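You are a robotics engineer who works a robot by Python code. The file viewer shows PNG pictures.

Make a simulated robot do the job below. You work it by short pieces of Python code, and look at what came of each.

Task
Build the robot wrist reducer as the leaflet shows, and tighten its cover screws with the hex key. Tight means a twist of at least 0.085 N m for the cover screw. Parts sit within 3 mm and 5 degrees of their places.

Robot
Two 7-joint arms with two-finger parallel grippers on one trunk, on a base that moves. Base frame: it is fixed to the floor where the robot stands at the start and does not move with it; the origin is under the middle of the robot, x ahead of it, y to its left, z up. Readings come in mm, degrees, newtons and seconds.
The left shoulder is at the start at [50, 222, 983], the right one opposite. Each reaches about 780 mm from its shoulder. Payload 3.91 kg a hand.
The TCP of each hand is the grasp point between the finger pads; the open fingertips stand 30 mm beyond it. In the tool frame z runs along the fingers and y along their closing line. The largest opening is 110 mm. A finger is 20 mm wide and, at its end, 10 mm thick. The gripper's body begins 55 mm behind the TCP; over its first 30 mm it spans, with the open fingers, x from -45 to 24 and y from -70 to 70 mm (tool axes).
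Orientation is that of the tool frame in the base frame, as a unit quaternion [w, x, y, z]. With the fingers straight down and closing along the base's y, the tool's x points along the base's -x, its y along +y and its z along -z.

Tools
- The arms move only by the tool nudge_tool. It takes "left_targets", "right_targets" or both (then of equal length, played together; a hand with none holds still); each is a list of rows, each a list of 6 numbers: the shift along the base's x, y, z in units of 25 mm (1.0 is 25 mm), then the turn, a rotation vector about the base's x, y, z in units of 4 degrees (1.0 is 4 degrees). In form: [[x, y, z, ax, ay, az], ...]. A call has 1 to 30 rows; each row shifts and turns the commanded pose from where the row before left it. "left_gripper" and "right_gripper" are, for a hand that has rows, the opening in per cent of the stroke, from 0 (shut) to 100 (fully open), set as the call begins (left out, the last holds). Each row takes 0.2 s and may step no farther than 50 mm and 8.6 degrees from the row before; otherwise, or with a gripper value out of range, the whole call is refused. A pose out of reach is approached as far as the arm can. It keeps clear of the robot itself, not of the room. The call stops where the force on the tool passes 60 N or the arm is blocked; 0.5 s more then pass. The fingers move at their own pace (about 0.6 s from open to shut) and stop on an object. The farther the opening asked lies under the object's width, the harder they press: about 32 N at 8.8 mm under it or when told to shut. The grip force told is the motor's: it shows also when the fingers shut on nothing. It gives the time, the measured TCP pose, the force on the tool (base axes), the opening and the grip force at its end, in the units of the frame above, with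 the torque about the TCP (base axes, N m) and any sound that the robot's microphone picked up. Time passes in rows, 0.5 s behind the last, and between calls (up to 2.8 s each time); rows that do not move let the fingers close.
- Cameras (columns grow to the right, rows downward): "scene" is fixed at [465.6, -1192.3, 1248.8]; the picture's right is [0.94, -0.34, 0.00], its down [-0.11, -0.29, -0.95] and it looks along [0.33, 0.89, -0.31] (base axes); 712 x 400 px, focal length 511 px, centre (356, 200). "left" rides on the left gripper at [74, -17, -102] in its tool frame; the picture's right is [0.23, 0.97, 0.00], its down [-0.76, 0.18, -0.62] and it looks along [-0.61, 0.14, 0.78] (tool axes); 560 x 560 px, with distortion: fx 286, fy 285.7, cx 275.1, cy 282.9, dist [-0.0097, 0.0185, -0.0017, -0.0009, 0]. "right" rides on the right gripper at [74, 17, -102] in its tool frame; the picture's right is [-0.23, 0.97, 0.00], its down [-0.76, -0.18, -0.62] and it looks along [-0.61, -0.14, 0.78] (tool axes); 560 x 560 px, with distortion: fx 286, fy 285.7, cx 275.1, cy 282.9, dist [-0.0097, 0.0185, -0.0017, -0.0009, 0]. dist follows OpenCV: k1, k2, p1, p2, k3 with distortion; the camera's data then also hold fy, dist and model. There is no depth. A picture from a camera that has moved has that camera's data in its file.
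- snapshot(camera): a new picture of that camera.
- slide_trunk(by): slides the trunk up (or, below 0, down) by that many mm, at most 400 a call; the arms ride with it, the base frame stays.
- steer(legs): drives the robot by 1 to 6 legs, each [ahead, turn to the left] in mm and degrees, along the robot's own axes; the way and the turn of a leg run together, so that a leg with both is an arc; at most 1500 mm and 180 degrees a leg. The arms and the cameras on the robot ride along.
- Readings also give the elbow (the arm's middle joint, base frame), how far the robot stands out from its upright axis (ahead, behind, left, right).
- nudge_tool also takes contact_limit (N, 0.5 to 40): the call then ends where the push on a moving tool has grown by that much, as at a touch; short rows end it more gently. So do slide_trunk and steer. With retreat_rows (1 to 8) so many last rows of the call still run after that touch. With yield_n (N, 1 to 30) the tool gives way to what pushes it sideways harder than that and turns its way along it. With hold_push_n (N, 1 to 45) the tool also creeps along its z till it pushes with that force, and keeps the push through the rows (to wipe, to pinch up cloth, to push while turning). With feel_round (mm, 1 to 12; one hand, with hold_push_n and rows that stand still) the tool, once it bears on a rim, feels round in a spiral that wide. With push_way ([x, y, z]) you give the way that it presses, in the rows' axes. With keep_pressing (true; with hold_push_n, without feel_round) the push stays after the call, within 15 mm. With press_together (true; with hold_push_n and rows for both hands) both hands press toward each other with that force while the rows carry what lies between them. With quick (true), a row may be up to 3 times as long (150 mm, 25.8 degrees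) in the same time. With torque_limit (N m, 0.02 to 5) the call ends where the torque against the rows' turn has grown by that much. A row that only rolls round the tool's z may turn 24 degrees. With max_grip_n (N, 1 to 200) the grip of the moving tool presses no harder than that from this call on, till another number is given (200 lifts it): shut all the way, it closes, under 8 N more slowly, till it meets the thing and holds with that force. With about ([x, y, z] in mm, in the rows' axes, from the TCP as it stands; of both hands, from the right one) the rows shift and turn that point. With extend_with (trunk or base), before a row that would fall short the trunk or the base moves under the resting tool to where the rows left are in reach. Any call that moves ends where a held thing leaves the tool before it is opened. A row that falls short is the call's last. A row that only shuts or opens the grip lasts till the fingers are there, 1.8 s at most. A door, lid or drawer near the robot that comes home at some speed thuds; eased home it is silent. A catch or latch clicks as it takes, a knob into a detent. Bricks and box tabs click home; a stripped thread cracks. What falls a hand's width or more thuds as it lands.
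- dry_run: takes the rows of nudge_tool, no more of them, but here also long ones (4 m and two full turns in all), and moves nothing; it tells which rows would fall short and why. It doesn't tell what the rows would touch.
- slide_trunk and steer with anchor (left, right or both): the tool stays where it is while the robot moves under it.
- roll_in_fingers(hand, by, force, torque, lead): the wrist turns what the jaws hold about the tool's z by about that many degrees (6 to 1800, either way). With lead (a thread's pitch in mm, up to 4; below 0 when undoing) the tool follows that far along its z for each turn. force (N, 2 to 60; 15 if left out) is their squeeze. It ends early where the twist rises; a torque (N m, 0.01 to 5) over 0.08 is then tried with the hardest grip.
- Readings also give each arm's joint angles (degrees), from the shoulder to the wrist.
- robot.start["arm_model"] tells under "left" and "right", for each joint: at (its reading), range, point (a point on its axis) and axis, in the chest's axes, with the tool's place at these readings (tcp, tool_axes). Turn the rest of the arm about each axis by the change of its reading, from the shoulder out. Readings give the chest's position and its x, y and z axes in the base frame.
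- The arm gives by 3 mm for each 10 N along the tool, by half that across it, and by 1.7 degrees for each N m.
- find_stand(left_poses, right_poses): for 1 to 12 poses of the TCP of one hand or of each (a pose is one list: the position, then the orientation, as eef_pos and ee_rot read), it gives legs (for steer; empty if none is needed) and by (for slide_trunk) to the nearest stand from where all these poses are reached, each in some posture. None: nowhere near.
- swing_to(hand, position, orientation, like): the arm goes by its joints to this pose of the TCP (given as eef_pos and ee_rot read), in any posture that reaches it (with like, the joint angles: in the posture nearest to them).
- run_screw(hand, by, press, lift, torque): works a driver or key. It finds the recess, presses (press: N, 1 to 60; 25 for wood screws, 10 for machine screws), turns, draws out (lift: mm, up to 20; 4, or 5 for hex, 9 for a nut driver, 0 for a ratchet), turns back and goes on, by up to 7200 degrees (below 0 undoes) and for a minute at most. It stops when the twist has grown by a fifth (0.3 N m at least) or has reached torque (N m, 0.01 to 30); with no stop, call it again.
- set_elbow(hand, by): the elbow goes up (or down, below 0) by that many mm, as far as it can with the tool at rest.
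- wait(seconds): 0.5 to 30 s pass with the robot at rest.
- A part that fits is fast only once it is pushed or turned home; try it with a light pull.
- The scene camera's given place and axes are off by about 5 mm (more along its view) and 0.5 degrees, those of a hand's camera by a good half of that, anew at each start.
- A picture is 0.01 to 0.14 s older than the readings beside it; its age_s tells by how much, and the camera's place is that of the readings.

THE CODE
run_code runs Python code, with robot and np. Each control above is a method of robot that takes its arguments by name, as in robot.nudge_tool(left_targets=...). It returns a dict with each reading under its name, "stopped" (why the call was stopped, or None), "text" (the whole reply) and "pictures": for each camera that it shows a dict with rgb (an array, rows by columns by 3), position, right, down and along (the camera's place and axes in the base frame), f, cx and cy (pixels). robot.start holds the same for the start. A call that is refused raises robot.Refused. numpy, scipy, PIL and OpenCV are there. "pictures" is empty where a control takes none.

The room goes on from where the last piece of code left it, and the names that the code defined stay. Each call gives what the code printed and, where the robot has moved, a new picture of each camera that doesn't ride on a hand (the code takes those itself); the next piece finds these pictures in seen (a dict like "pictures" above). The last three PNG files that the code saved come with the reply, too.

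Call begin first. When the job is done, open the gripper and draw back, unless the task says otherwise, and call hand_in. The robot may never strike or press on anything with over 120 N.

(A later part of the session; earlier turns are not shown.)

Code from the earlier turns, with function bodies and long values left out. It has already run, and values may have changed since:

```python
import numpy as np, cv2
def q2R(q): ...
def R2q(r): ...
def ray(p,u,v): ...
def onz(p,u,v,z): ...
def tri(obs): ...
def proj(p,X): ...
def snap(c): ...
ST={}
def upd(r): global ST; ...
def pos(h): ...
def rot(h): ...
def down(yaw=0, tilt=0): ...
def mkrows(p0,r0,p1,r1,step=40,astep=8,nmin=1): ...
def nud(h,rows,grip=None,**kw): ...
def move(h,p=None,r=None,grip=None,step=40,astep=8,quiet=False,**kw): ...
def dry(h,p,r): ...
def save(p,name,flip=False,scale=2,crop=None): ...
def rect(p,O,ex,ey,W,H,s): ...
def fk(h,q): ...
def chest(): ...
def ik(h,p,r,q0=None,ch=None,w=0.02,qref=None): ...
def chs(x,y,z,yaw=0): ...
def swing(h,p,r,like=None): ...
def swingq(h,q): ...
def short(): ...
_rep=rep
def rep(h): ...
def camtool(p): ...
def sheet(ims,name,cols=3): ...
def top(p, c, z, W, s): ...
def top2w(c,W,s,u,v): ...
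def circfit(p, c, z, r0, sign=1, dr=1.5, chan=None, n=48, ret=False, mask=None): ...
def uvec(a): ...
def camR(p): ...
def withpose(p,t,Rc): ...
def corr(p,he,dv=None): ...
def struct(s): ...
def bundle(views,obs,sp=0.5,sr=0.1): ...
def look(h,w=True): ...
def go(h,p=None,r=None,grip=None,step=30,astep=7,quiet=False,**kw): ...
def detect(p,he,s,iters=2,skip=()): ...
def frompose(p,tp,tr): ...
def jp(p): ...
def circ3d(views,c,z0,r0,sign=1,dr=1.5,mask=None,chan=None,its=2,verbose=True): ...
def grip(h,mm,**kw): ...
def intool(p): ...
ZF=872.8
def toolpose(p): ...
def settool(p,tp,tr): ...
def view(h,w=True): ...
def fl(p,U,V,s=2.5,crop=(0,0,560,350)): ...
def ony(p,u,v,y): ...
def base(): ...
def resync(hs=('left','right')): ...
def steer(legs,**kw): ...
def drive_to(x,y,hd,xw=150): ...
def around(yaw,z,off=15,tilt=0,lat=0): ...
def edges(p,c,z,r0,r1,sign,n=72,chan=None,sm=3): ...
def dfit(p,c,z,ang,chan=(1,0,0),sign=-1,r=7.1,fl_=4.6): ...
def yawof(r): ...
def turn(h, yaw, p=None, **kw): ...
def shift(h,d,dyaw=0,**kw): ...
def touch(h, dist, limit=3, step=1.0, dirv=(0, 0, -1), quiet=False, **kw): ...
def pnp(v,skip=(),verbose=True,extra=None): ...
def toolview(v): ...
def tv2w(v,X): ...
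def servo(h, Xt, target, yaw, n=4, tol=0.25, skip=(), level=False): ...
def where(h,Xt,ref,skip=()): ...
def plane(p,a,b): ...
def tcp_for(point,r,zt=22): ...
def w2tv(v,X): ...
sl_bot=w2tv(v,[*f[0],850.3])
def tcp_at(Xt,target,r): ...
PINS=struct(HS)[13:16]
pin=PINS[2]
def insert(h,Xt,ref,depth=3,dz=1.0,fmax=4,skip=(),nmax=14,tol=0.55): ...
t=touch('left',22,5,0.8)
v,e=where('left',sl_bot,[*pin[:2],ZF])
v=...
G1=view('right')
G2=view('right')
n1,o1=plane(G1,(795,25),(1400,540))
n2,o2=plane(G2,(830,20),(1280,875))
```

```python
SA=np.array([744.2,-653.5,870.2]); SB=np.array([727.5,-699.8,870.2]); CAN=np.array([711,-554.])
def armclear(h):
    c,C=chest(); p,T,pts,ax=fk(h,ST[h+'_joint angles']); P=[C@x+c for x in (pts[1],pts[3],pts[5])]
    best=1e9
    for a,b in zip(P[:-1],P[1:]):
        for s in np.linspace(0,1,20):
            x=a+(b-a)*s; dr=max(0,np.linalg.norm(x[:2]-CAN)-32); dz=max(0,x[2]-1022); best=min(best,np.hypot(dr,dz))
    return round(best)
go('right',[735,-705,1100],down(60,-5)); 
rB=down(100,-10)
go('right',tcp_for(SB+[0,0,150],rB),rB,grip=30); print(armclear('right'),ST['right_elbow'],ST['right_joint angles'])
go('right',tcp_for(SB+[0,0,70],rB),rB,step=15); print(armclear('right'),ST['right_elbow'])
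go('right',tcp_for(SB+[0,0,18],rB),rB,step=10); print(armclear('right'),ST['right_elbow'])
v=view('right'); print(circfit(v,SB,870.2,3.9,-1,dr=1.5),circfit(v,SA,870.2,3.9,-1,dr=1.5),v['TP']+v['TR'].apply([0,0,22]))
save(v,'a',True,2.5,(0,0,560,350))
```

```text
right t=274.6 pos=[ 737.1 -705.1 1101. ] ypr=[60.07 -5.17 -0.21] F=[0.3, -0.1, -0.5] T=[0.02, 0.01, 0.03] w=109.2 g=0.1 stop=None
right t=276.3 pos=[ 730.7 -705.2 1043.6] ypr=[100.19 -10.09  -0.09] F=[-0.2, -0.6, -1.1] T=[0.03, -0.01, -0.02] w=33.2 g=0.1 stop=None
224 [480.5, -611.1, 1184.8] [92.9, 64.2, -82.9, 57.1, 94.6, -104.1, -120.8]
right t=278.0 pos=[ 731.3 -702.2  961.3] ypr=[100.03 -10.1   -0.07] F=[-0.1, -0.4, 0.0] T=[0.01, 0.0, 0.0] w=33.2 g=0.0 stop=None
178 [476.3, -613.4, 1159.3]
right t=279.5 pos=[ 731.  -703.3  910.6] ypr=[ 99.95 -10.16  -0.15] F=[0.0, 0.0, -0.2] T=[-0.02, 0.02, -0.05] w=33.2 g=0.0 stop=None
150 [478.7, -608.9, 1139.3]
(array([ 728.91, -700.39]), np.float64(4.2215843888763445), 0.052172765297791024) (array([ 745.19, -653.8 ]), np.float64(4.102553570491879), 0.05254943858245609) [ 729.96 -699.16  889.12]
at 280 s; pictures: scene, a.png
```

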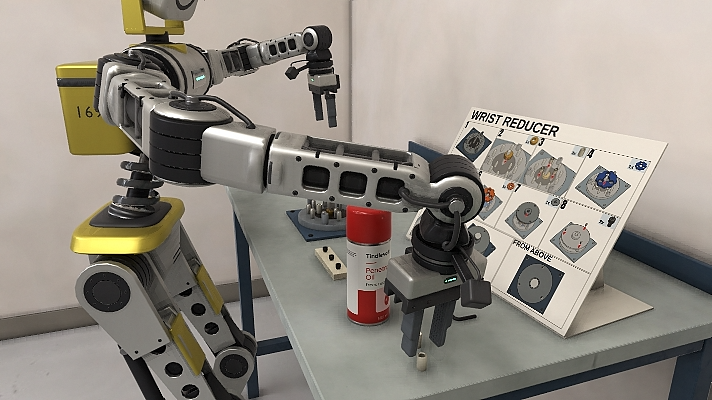

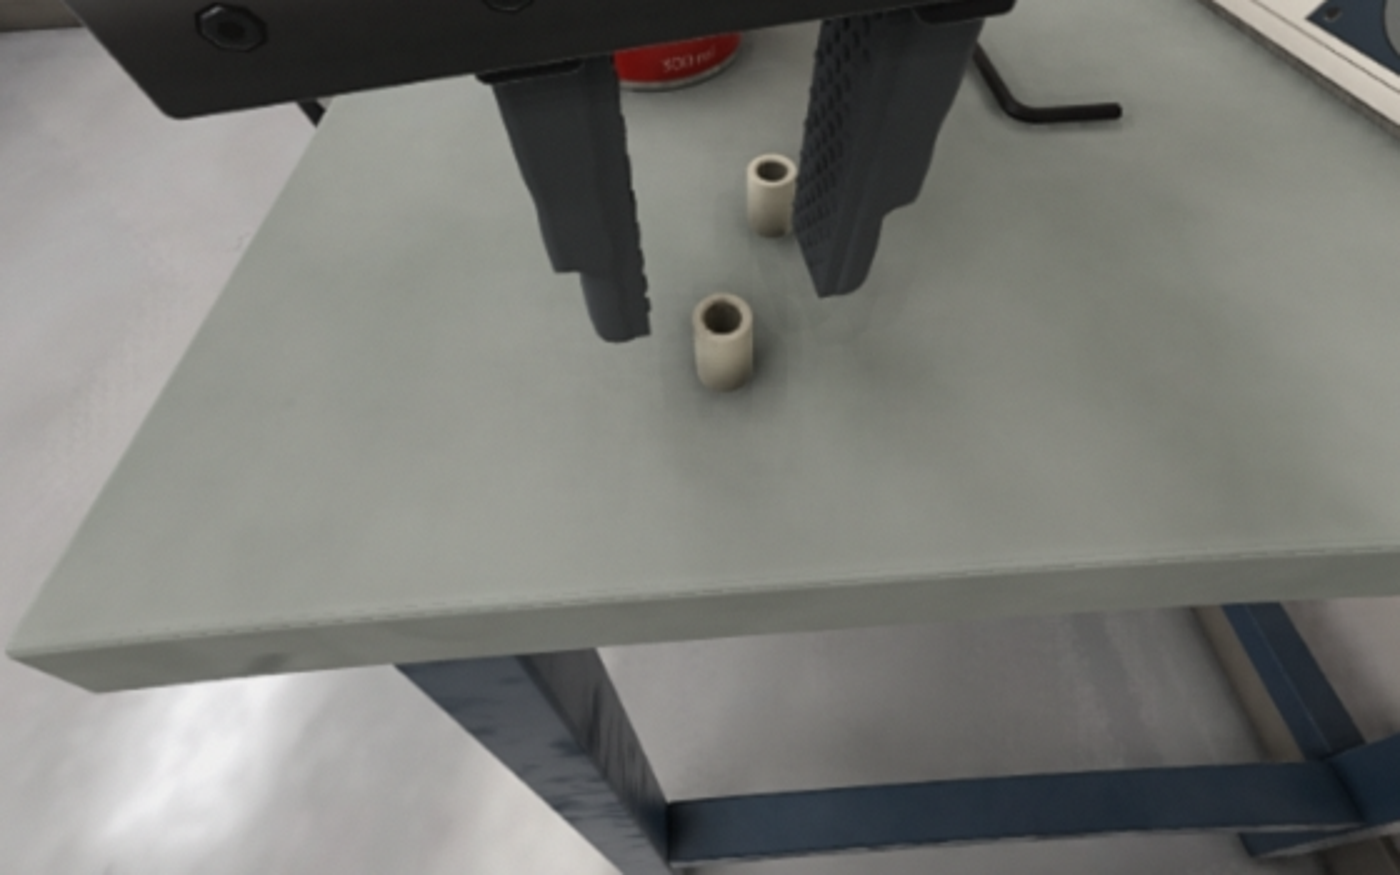

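```python
def pick_sleeve(h,S):
    v=view(h); f=circfit(v,S,870.2,4.1,-1,dr=1.8); S=np.r_[f[0],870.2]
    g=v['TP']+v['TR'].apply([0,0,22]); shift(h,np.r_[f[0],867.5]-g,step=5,quiet=True); grip(h,20)
    for i in range(3):
        v=view(h); f=circfit(v,S,870.2,4.1,-1,dr=1.5); g=v['TP']+v['TR'].apply([0,0,22]); e=np.r_[f[0],867.5]-g; print(f,e,v['w'])
        if abs(e@v['TR'].apply([0,1,0]))<0.6 and np.linalg.norm(e)<1.3: break
        shift(h,e*0.8,quiet=True)
    pre=np.r_[f[0],870.2]
    nud(h,[[0]*6]*8,grip=0,max_grip_n=15); rep(h)
    v2=view(h); f2=circfit(v2,pre,870.2,4.1,-1,dr=1.2); print(f2, w2tv(v,pre), w2tv(v2,[*f2[0],870.2]))
    b=w2tv(v2,[*f2[0],850.3]); return b,v2
sl_bot,VG=pick_sleeve('right',SB); print(sl_bot)
shift('right',[0,0,30],step=8); v=view('right')
sheet([cv2.resize(p['rgb'][170:300,210:340][::-1,::-1],None,fx=5,fy=5,interpolation=cv2.INTER_CUBIC) for p in (VG,v)],'a',2)
```

```text
(array([ 728.66, -700.9 ]), np.float64(4.537654737183906), 0.16521363708901626) [0.07 0.48 0.48] 20.1
right t=285.8 pos=[ 729.3 -704.4  888.2] ypr=[100.03 -10.1   -0.07] F=[-0.2, -0.4, 0.0] T=[0.01, 0.02, -0.01] w=12.6 g=11.8 stop=None
(array([ 728.37, -701.16]), np.float64(4.223873378367833), 0.14869247520921602) [  1.01  -0.16 -18.95] [  0.85   0.16 -18.98]
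[ -2.65   0.19 -38.57]
right t=287.5 pos=[ 729.8 -704.   918.5] ypr=[100.03 -10.1   -0.07] F=[0.5, 0.0, 0.7] T=[0.0, 0.04, 0.03] w=12.3 g=16.1 stop=None
at 288 s; pictures: scene, a.png
```

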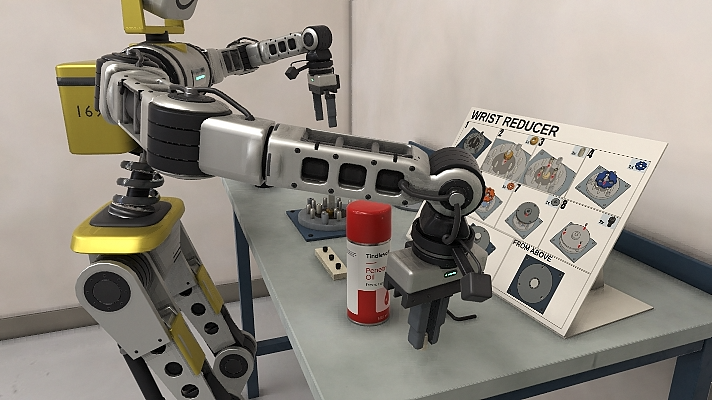

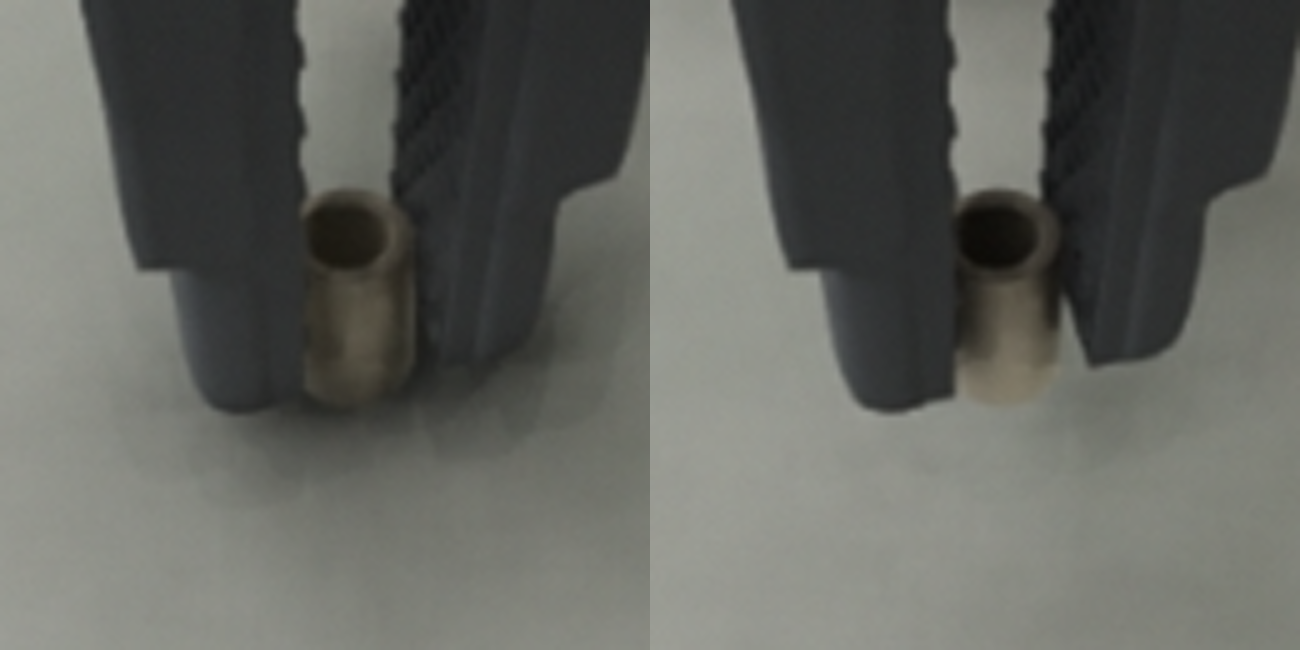

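```python
pin=PINS[0]; r2=down(90,-10); SK=(15,)
ok=go('right',[730,-705,1110]) and go('right',[770,-380,1110],r2) and go('right',tcp_at(sl_bot,pin+[0,0,70],r2),r2)
print(armclear('right'),ST['right_elbow'],ST['right_joint angles'])
if ok:
    go('right',tcp_at(sl_bot,pin+[0,0,9],r2),r2,step=10)
    v=servo('right',sl_bot,pin+[0,0,3],90,n=2,tol=0.5,skip=SK)
    save(v,'a',True,4,(120,60,440,330))
```

```text
right t=289.9 pos=[ 727.6 -703.6 1112.2] ypr=[100.03 -10.1   -0.07] F=[0.1, -0.7, 0.0] T=[-0.01, -0.01, 0.03] w=12.3 g=15.6 stop=None
right t=292.5 pos=[ 770.3 -378.8 1111.8] ypr=[90.08 -9.9  -0.01] F=[-1.8, -1.3, 0.3] T=[0.0, 0.0, 0.06] w=12.3 g=15.0 stop=None
right t=294.6 pos=[ 782.9 -179.2 1004.1] ypr=[90.09 -9.82 -0.09] F=[1.0, -0.2, 0.9] T=[-0.01, 0.01, 0.03] w=12.3 g=16.4 stop=None
172 [661.5, -474.9, 1183.4] [91.1, 19.6, -88.6, 103.8, 94.9, -82.2, -20.8]
right t=296.3 pos=[ 785.5 -179.1  942.7] ypr=[90.08 -9.9  -0.01] F=[0.6, -0.1, 0.2] T=[0.03, 0.0, 0.04] w=12.3 g=15.8 stop=None
  err [-2.07 -0.58 -7.37] -0.19 tilt [-0.04  9.85]
  err [ 0.71  0.55 -0.03] -0.18 tilt [-0.05  9.85]
  err [-0.56 -0.12 -0.11] -0.18 tilt [0.02 9.85]
at 299 s; pictures: scene, a.png
```

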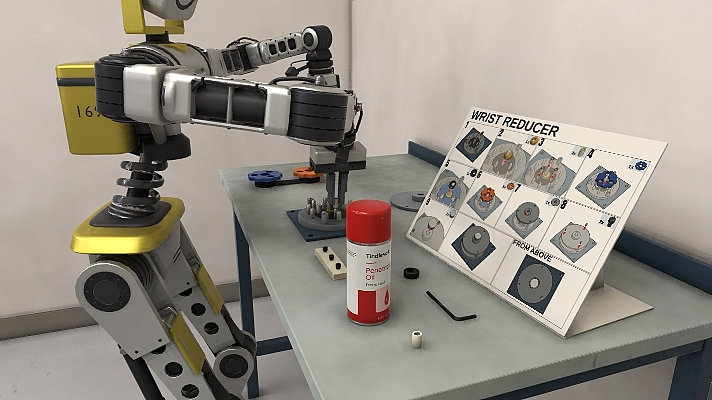

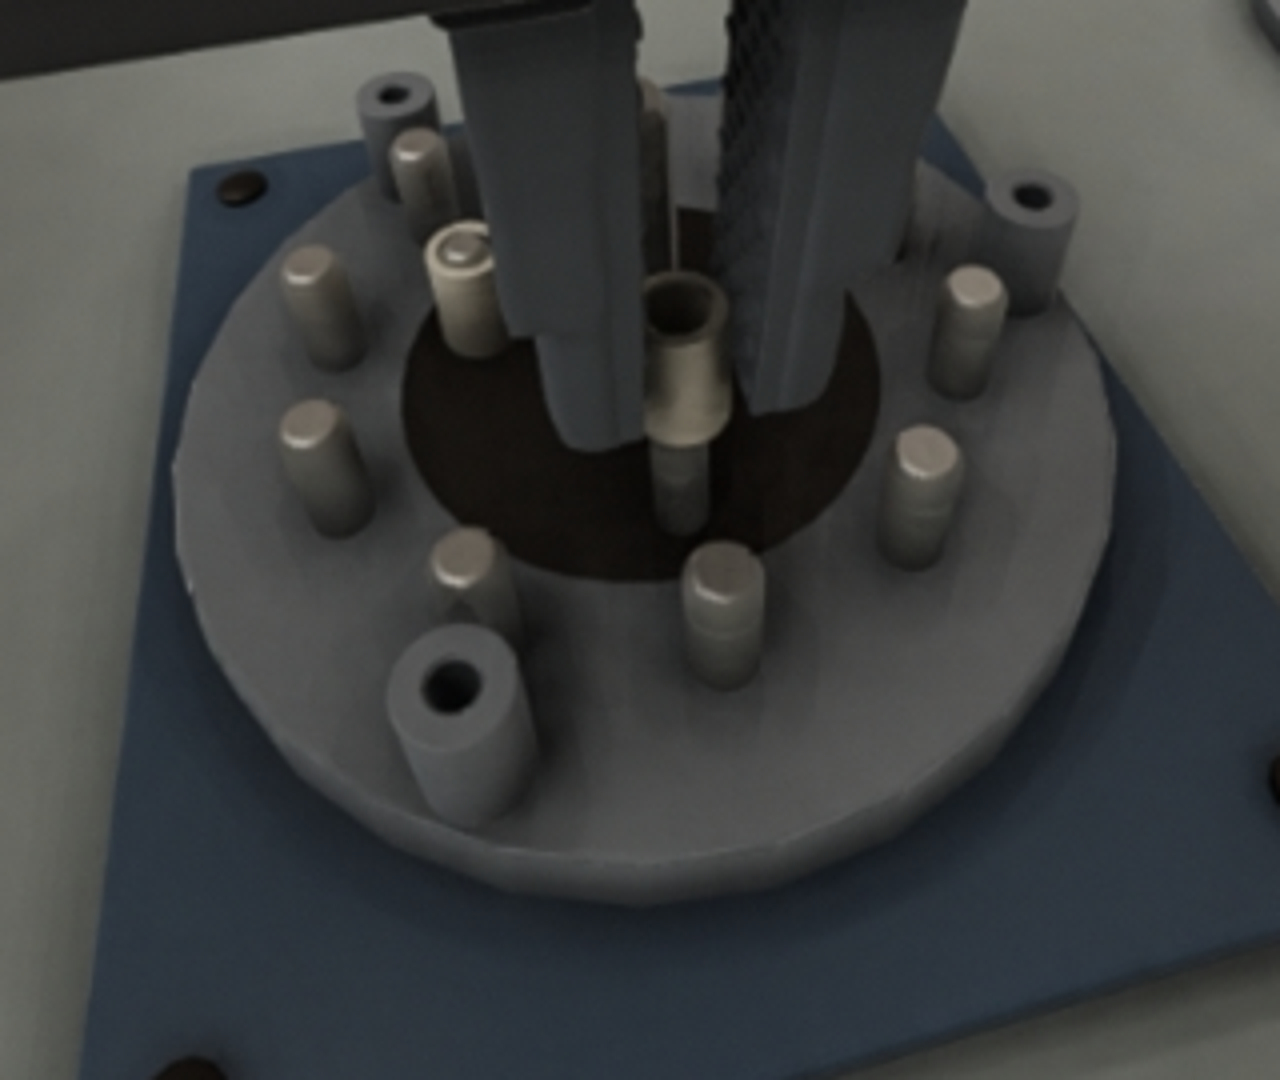

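```python
def seat_sleeve(h,b,pin,out,skip):
    if not insert(h,b,pin,skip=skip,tol=0.8,nmax=16): return False
    t=touch(h,23,5,0.8); v,e=where(h,b,[*pin[:2],ZF],skip)
    if not(t and abs(e[2])<2): return False
    grip(h,18); upd(robot.wait(seconds=0.5)); _rep(h)
    touch(h,70,6,4,dirv=(out[0]*.1,out[1]*.1,1)); return True
print(seat_sleeve('right',sl_bot,pin,(0,-1),(13,15)))
v=view('right'); save(v,'a',True,3,(80,20,480,330))
```

```text
at [0.56 0.14 3.1 ] yaw 90.17 cmd [ 780.31 -179.62  933.81] F [-1.0, -0.1, -0.4] T [-0.01, 0.02, 0.02] ch [ 415.3  -95.4 1176.7]
  at [0.56 0.01 2.11] yaw 90.17 cmd [ 779.92 -179.72  932.81] F [-0.7, -0.5, -0.7] T [0.0, 0.01, 0.01] ch [ 415.3  -95.4 1176.7]
  at [-0.25  0.32  1.06] yaw 90.21 cmd [ 779.52 -179.72  931.81] F [0.4, -0.5, 0.4] T [-0.01, 0.0, 0.0] ch [ 415.3  -95.4 1176.7]
  at [-0.3   0.23  0.08] yaw 90.19 cmd [ 779.7  -179.95  930.81] F [0.4, -0.2, 0.1] T [0.0, 0.03, 0.05] ch [ 415.3  -95.4 1176.7]
  at [ 0.77 -0.18 -1.44] yaw 90.2 cmd [ 779.91 -180.11  929.81] F [-0.2, -0.6, 0.4] T [0.0, 0.03, 0.0] ch [ 415.3  -95.4 1176.7]
  at [-0.25  0.33 -2.58] yaw 90.18 cmd [ 779.37 -179.99  928.81] F [0.3, -0.7, 0.0] T [-0.01, -0.02, 0.0] ch [ 415.3  -95.4 1176.7]
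  at [-0.27  0.18 -3.48] yaw 90.17 cmd [ 779.54 -180.21  927.81] F [0.0, -0.2, 0.2] T [0.01, 0.01, 0.0] ch [ 415.3  -95.4 1176.7]
right t=307.8 pos=[ 781.7 -180.6  910.1] ypr=[ 89.93 -10.06  -0.16] F=[0.4, -0.5, 0.3] T=[0.03, -0.01, 0.01] w=12.3 g=15.4 stop=stopped in row 28 (right hand): the force on the tool changed by as much as was asked; the commanded pose now lies on the row's line, as far along as the tool got
  at [-0.41  0.   -0.27] yaw 90.1 cmd [ 779.54 -180.21  910.1 ] F [0.4, -0.5, 0.3] T [0.03, -0.01, 0.01] ch [ 415.2  -95.4 1176.7]
right t=309.4 pos=[ 781.6 -180.5  910.1] ypr=[ 89.93 -10.14  -0.07] F=[-0.3, 0.6, -0.5] T=[0.01, 0.01, 0.03] w=18.2 g=0.1 stop=None
right t=313.3 pos=[ 781.  -186.1  981.5] ypr=[ 90.1  -10.06  -0.17] F=[1.2, 0.6, 0.2] T=[0.02, -0.02, -0.04] w=18.2 g=0.1 stop=None
True
at 314 s; pictures: scene, a.png
```

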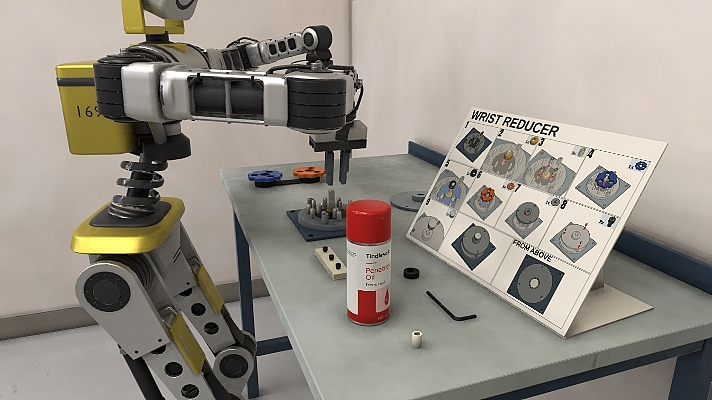

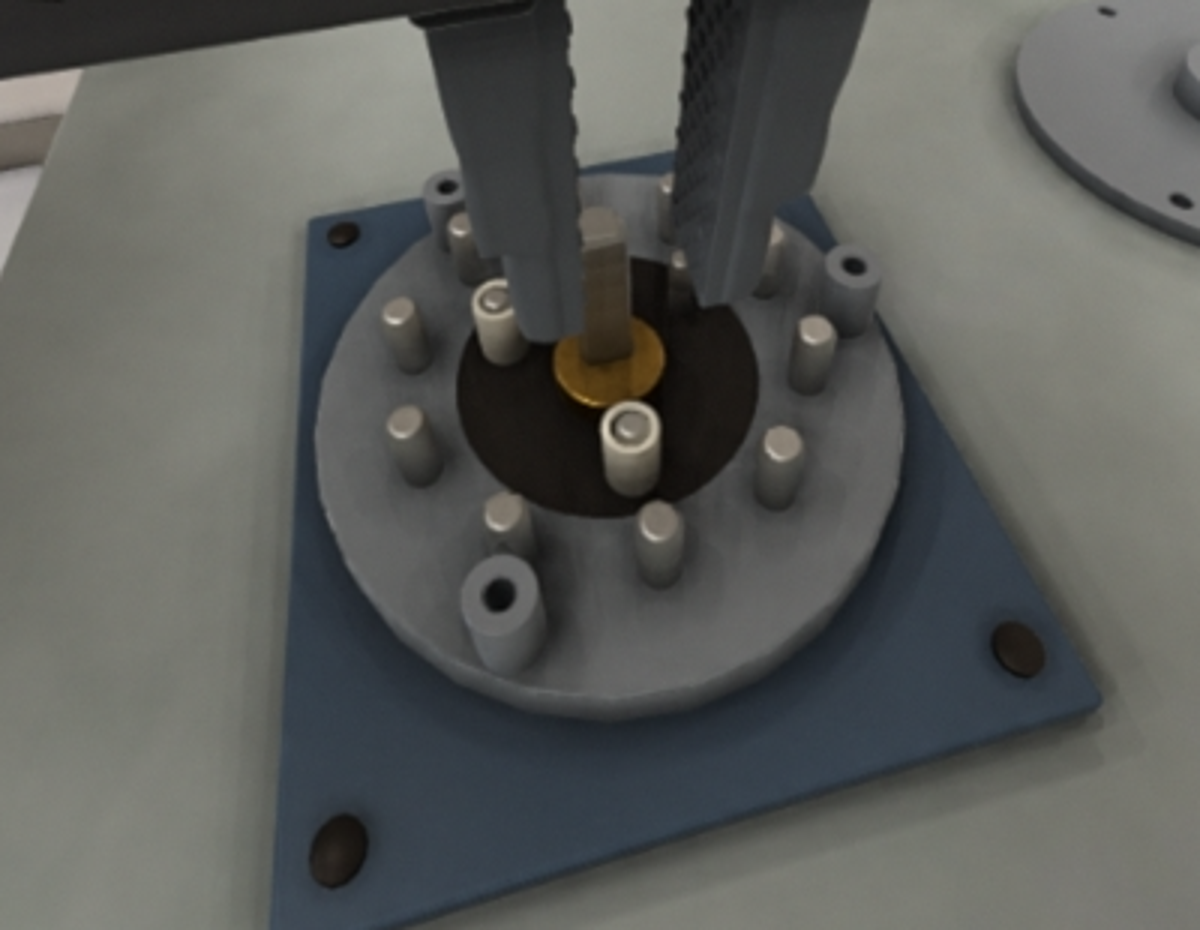

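```python
rA=down(108,-10); SA=np.array([745,-654,870.2])
ok=go('right',[775,-330,1110],r2,grip=30) and go('right',[752,-680,1110],rA) and go('right',tcp_for(SA+[3,-10,110],rA),rA,step=20)
print(armclear('right'))
ok=ok and go('right',tcp_for(SA+[0,0,20],rA),rA,step=10,contact_limit=6)
print(armclear('right'))
if ok:
    sl_bot,VG=pick_sleeve('right',SA); print(sl_bot)
    shift('right',[2,-6,30],step=8); v=view('right')
    sheet([cv2.resize(p['rgb'][170:300,210:340][::-1,::-1],None,fx=5,fy=5,interpolation=cv2.INTER_CUBIC) for p in (VG,v)],'a',2)
```

```text
right t=315.7 pos=[ 776.6 -330.3 1111.4] ypr=[ 90.09 -10.14  -0.09] F=[0.3, 0.3, -0.1] T=[-0.01, 0.03, 0.0] w=33.4 g=0.0 stop=None
right t=318.7 pos=[ 752.2 -680.2 1113.6] ypr=[108.06 -10.26  -0.07] F=[0.8, -0.4, -0.4] T=[0.0, 0.02, 0.02] w=33.4 g=0.1 stop=None
right t=320.3 pos=[ 751.7 -668.5 1002.9] ypr=[107.91 -10.17  -0.12] F=[-0.4, 0.3, -0.8] T=[0.05, 0.0, 0.03] w=33.4 g=0.1 stop=None
184
right t=324.3 pos=[ 748.2 -657.1  913.4] ypr=[107.89 -10.35   0.01] F=[-0.3, 0.5, 0.1] T=[0.02, 0.0, 0.02] w=33.4 g=0.0 stop=None
122
(array([ 743.96, -653.01]), np.float64(4.185087584643454), 0.1059839018307911) [-0.26 -0.2  -1.1 ] 20.3
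right t=331.3 pos=[ 745.3 -656.3  890.4] ypr=[107.91 -10.24  -0.22] F=[0.2, -0.1, -0.6] T=[-0.03, 0.01, 0.02] w=12.5 g=11.9 stop=None
(array([ 744.29, -652.07]), np.float64(4.64266436096891), 0.2245176850011048) [  0.17   0.31 -20.41] [  0.94  -0.3  -20.6 ]
[ -2.61  -0.25 -40.18]
right t=333.2 pos=[ 747.9 -662.6  919.7] ypr=[107.91 -10.24  -0.22] F=[0.5, 0.1, 0.6] T=[-0.05, 0.01, 0.0] w=12.4 g=15.5 stop=None
at 334 s; pictures: scene, a.png
```

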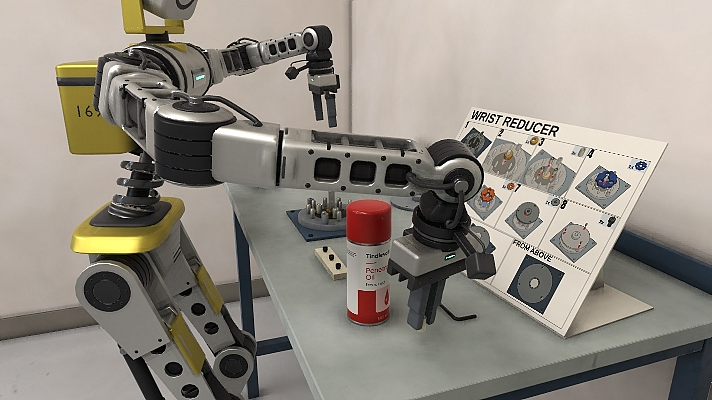

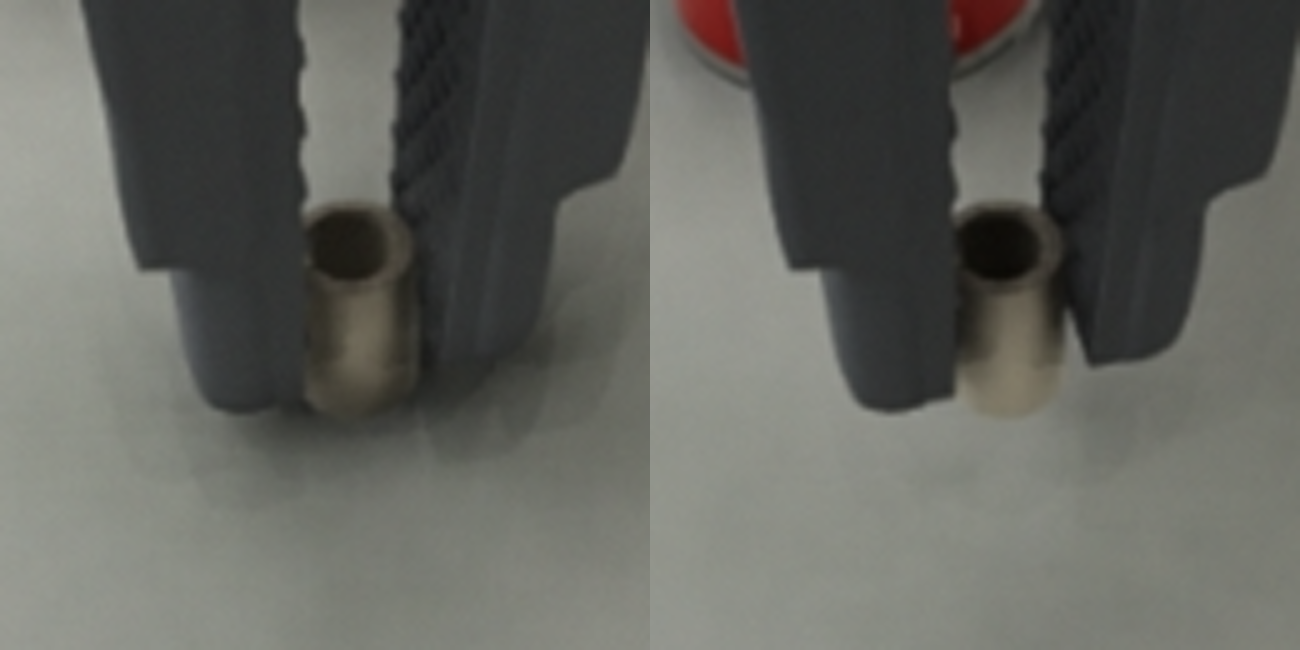

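```python
sl_bot=np.array([-3.1,0.05,-40.0]); pin=PINS[1]; r2=down(210,-10)
ok=go('right',[752,-680,1110]) and go('right',[770,-330,1110]) and go('right',[800,-170,1040],down(160,-10)) and go('right',tcp_at(sl_bot,pin+[0,0,70],r2),r2)
print(ST['right_elbow'],ST['right_joint angles'])
if ok:
    go('right',tcp_at(sl_bot,pin+[0,0,9],r2),r2,step=10)
    v=servo('right',sl_bot,pin+[0,0,3],210,n=2,tol=0.5,skip=(13,14,15))
    save(v,'b',True,3,(120,60,440,330))
    print(seat_sleeve('right',sl_bot,pin,uvec(30),(13,14,15)))
    v=view('right'); save(v,'a',True,3,(80,20,480,330))
```

```text
right t=335.6 pos=[ 755.6 -679.6 1111.2] ypr=[107.91 -10.24  -0.22] F=[-0.3, -0.1, -0.1] T=[0.03, 0.02, -0.01] w=12.4 g=15.5 stop=None
right t=338.4 pos=[ 772.1 -328.5 1111.4] ypr=[107.95  -9.87   0.08] F=[-0.7, -0.5, 0.2] T=[0.02, 0.0, -0.02] w=12.4 g=15.8 stop=None
right t=340.4 pos=[ 800.3 -169.  1041.5] ypr=[160.1  -10.11   0.14] F=[0.3, -0.7, 0.0] T=[0.02, -0.01, 0.03] w=12.4 g=15.9 stop=None
right t=342.4 pos=[ 810.2 -129.6 1006.8] ypr=[-150.14   -9.94    0.32] F=[-0.5, 0.7, -0.1] T=[-0.03, 0.01, 0.02] w=12.4 g=16.1 stop=None
[701.0, -363.1, 1172.2] [90.3, -3.2, -85.8, 76.8, 94.9, -102.5, -144.0]
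right t=344.2 pos=[ 813.  -129.1  944.4] ypr=[-150.14   -9.94    0.32] F=[0.0, -0.7, 0.8] T=[0.02, 0.0, -0.02] w=12.4 g=15.5 stop=None
  err [-3.06 -0.7  -8.59] 0.07 tilt [-8.39 -5.19]
  err [ 0.71 -0.    0.04] 0.05 tilt [-8.41 -5.23]
  err [0.67 0.1  0.04] 0.05 tilt [-8.39 -5.25]
  at [-0.66 -0.1   2.97] yaw -150.05 cmd [ 807.44 -130.52  934.15] F [-0.7, -0.2, -0.6] T [0.01, -0.02, 0.0] ch [ 413.9  -94.9 1167.5]
  at [ 0.38 -0.55  2.07] yaw -150.06 cmd [ 807.9  -130.45  933.15] F [0.5, 0.8, 0.5] T [-0.03, 0.02, -0.01] ch [ 413.9  -94.9 1167.5]
  at [ 0.27 -0.54  0.84] yaw -150.02 cmd [ 807.64 -130.07  932.15] F [-0.1, -0.6, 0.0] T [0.0, 0.0, 0.04] ch [ 413.9  -94.9 1167.5]
  at [ 0.31 -0.52 -0.24] yaw -150.1 cmd [ 807.44 -129.69  931.15] F [0.4, -0.2, 0.5] T [-0.01, 0.0, -0.05] ch [ 413.9  -94.9 1167.5]
  at [-0.7  -0.1  -1.17] yaw -150.11 cmd [ 807.23 -129.33  930.15] F [0.3, -1.1, 0.3] T [-0.02, 0.03, 0.01] ch [ 413.9  -94.9 1167.5]
  at [-0.08  0.73 -2.18] yaw -150.04 cmd [ 807.72 -129.26  929.15] F [0.3, -0.5, 1.0] T [0.01, -0.01, 0.01] ch [ 413.9  -94.9 1167.5]
  at [-0.09  0.76 -2.17] yaw -150.03 cmd [ 807.77 -129.77  928.15] F [1.9, -0.3, -0.1] T [-0.01, -0.04, 0.01] ch [ 413.9  -94.9 1167.5]
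  at [-0.07 -0.62 -3.7 ] yaw -150.0 cmd [ 807.84 -130.3   927.15] F [-1.3, 0.3, 0.2] T [0.04, 0.01, 0.0] ch [ 413.9  -94.9 1167.5]
right t=355.8 pos=[ 810.5 -129.6  911.6] ypr=[-150.2   -10.22    0.01] F=[-0.8, 0.4, -0.4] T=[0.03, 0.0, 0.01] w=12.4 g=16.0 stop=stopped in row 26 (right hand): the force on the tool changed by as much as was asked; the commanded pose now lies on the row's line, as far along as the tool got
  at [ 0.02 -0.57 -0.85] yaw -149.96 cmd [ 807.84 -130.3   911.6 ] F [-0.8, 0.4, -0.4] T [0.03, 0.0, 0.01] ch [ 413.8  -94.9 1167.4]
right t=357.2 pos=[ 811.  -129.9  911.6] ypr=[-150.2   -10.22    0.01] F=[0.2, -0.3, -0.6] T=[-0.01, 0.01, -0.01] w=18.0 g=0.1 stop=None
right t=361.2 pos=[ 817.  -126.4  982.4] ypr=[-150.22  -10.32   -0.01] F=[0.0, -0.3, 0.3] T=[-0.02, -0.01, 0.0] w=18.0 g=0.1 stop=None
True
at 362 s; pictures: scene, b.png, a.png
```

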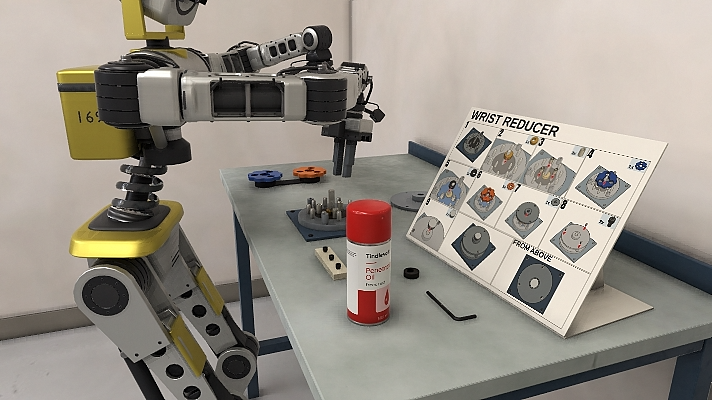

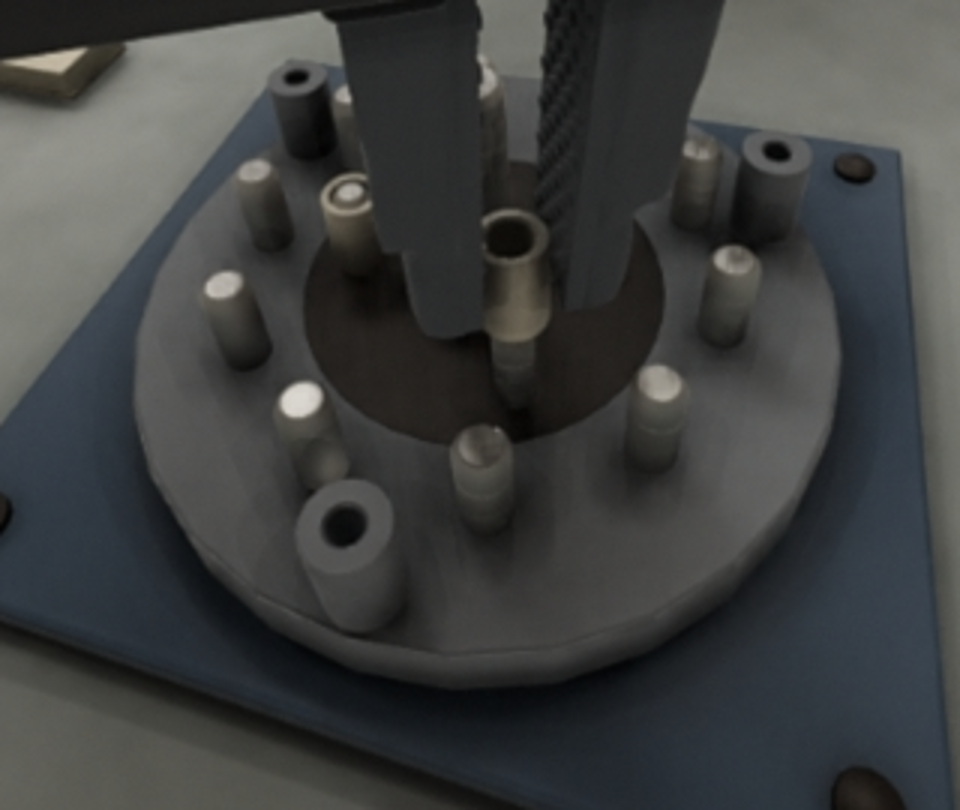

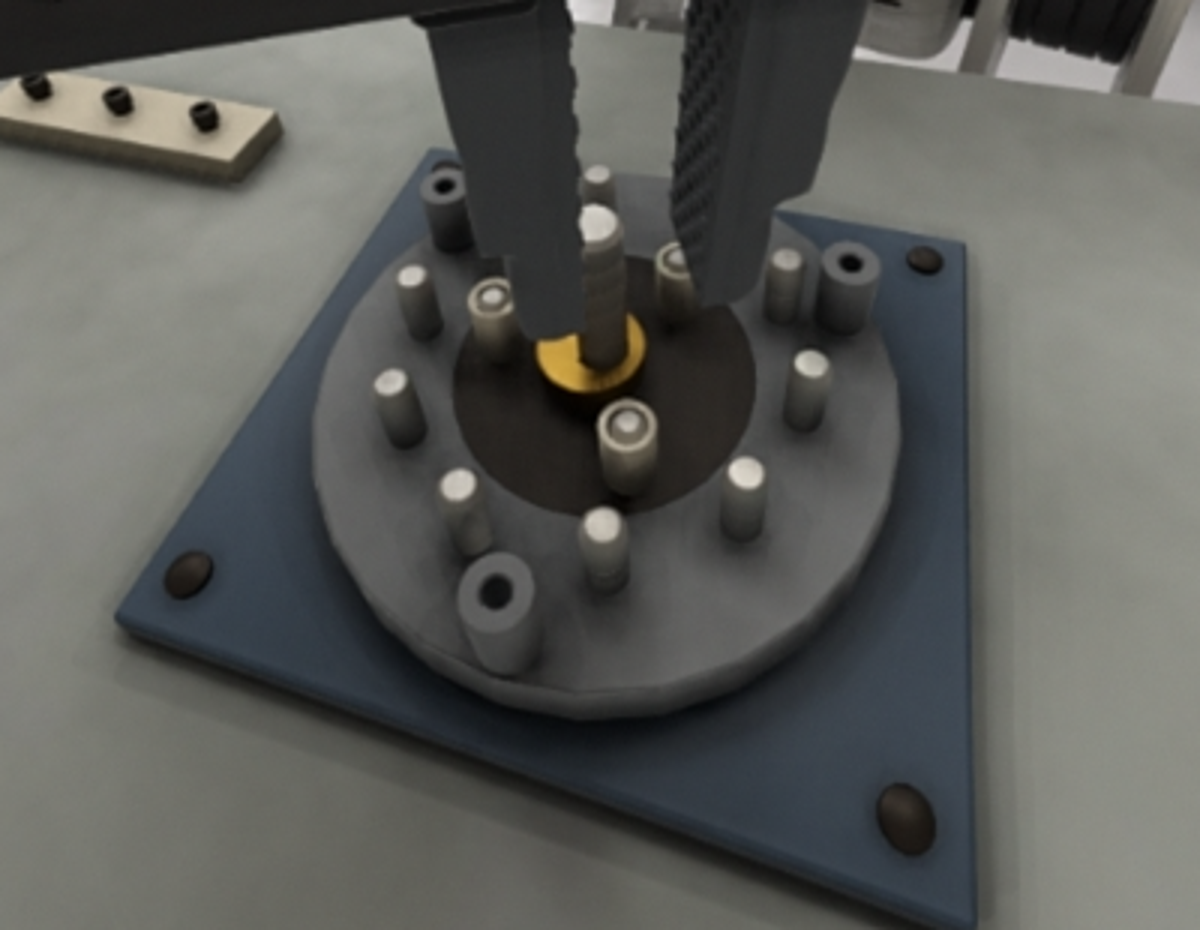

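```python
go('right',[800,-200,1080],down(110,-5)); go('right',[780,-380,1130],down(10,-5),grip=100,max_grip_n=200)
steer([[-100,0]])
DV=[]
BL0=np.array([703,220.]); OR0=np.array([836,221.])
for p,yw in [([780,220,1040],0),([715,220,950],0),([703,205,950],-90),([690,220,950],-170),([850,220,950],0),([836,205,950],-90)]:
    go('left',p,down(yw)); DV.append(view('left')); print(ST['left_joint angles'])
sheet([top(p,BL0,875,130,4.2) for p in DV[1:4]]+[top(p,OR0,875,130,4.2) for p in [DV[0]]+DV[4:]],'a')
save(DV[0],'b',True,2.5,(0,0,560,350))
```

```text
right t=365.1 pos=[ 802.3 -200.4 1079.7] ypr=[109.73  -5.16  -0.16] F=[0.0, 0.0, -0.4] T=[0.04, 0.01, 0.0] w=18.0 g=0.0 stop=None
right t=368.6 pos=[ 782.9 -379.2 1128.1] ypr=[ 9.99 -4.95  0.03] F=[0.0, -1.0, -0.3] T=[0.02, -0.01, 0.01] w=109.3 g=0.0 stop=None
steer None [320.6 -70.4 -15.1] 1176.2
left t=371.6 pos=[ 780.6  218.4 1041.6] ypr=[ 0.11 -0.11 -0.11] F=[1.1, -0.1, 0.0] T=[-0.01, -0.04, -0.04] w=109.9 g=0.0 stop=None
[92.8, 82.5, -82.3, 110.2, 94.0, -99.5, 43.1]
left t=373.4 pos=[718.  220.6 947.7] ypr=[ 0.11 -0.11 -0.11] F=[0.9, -0.1, -0.1] T=[0.04, 0.0, 0.04] w=109.9 g=0.1 stop=None
[81.2, 92.8, -89.4, 125.1, 85.6, -82.8, 47.7]
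left t=376.9 pos=[705.2 202.6 950.2] ypr=[-90.16   0.16  -0.16] F=[0.4, -0.3, 0.0] T=[0.01, -0.01, 0.01] w=109.9 g=0.0 stop=None
[76.5, 91.9, -84.7, 128.7, 85.2, -83.6, -37.8]
left t=380.1 pos=[692.6 218.8 950.5] ypr=[-170.24    0.24   -0.09] F=[-0.2, 0.1, -0.8] T=[0.02, -0.03, 0.01] w=109.9 g=0.1 stop=None
[72.0, 96.6, -81.2, 130.9, 85.4, -81.9, -120.2]
left t=386.1 pos=[850.9 217.7 950.6] ypr=[ 0.23  0.   -0.23] F=[-0.5, -0.1, 0.3] T=[-0.02, 0.01, -0.01] w=109.9 g=0.0 stop=None
[77.8, 71.6, -81.5, 92.1, 86.1, -86.9, 35.6]
left t=389.5 pos=[837.  202.3 950.7] ypr=[-90.08   0.32  -0.  ] F=[-0.9, -0.3, 0.3] T=[0.01, -0.01, 0.01] w=109.9 g=0.0 stop=None
[75.6, 72.1, -79.9, 97.0, 85.0, -87.1, -50.0]
at 390 s; pictures: scene, a.png, b.png
```

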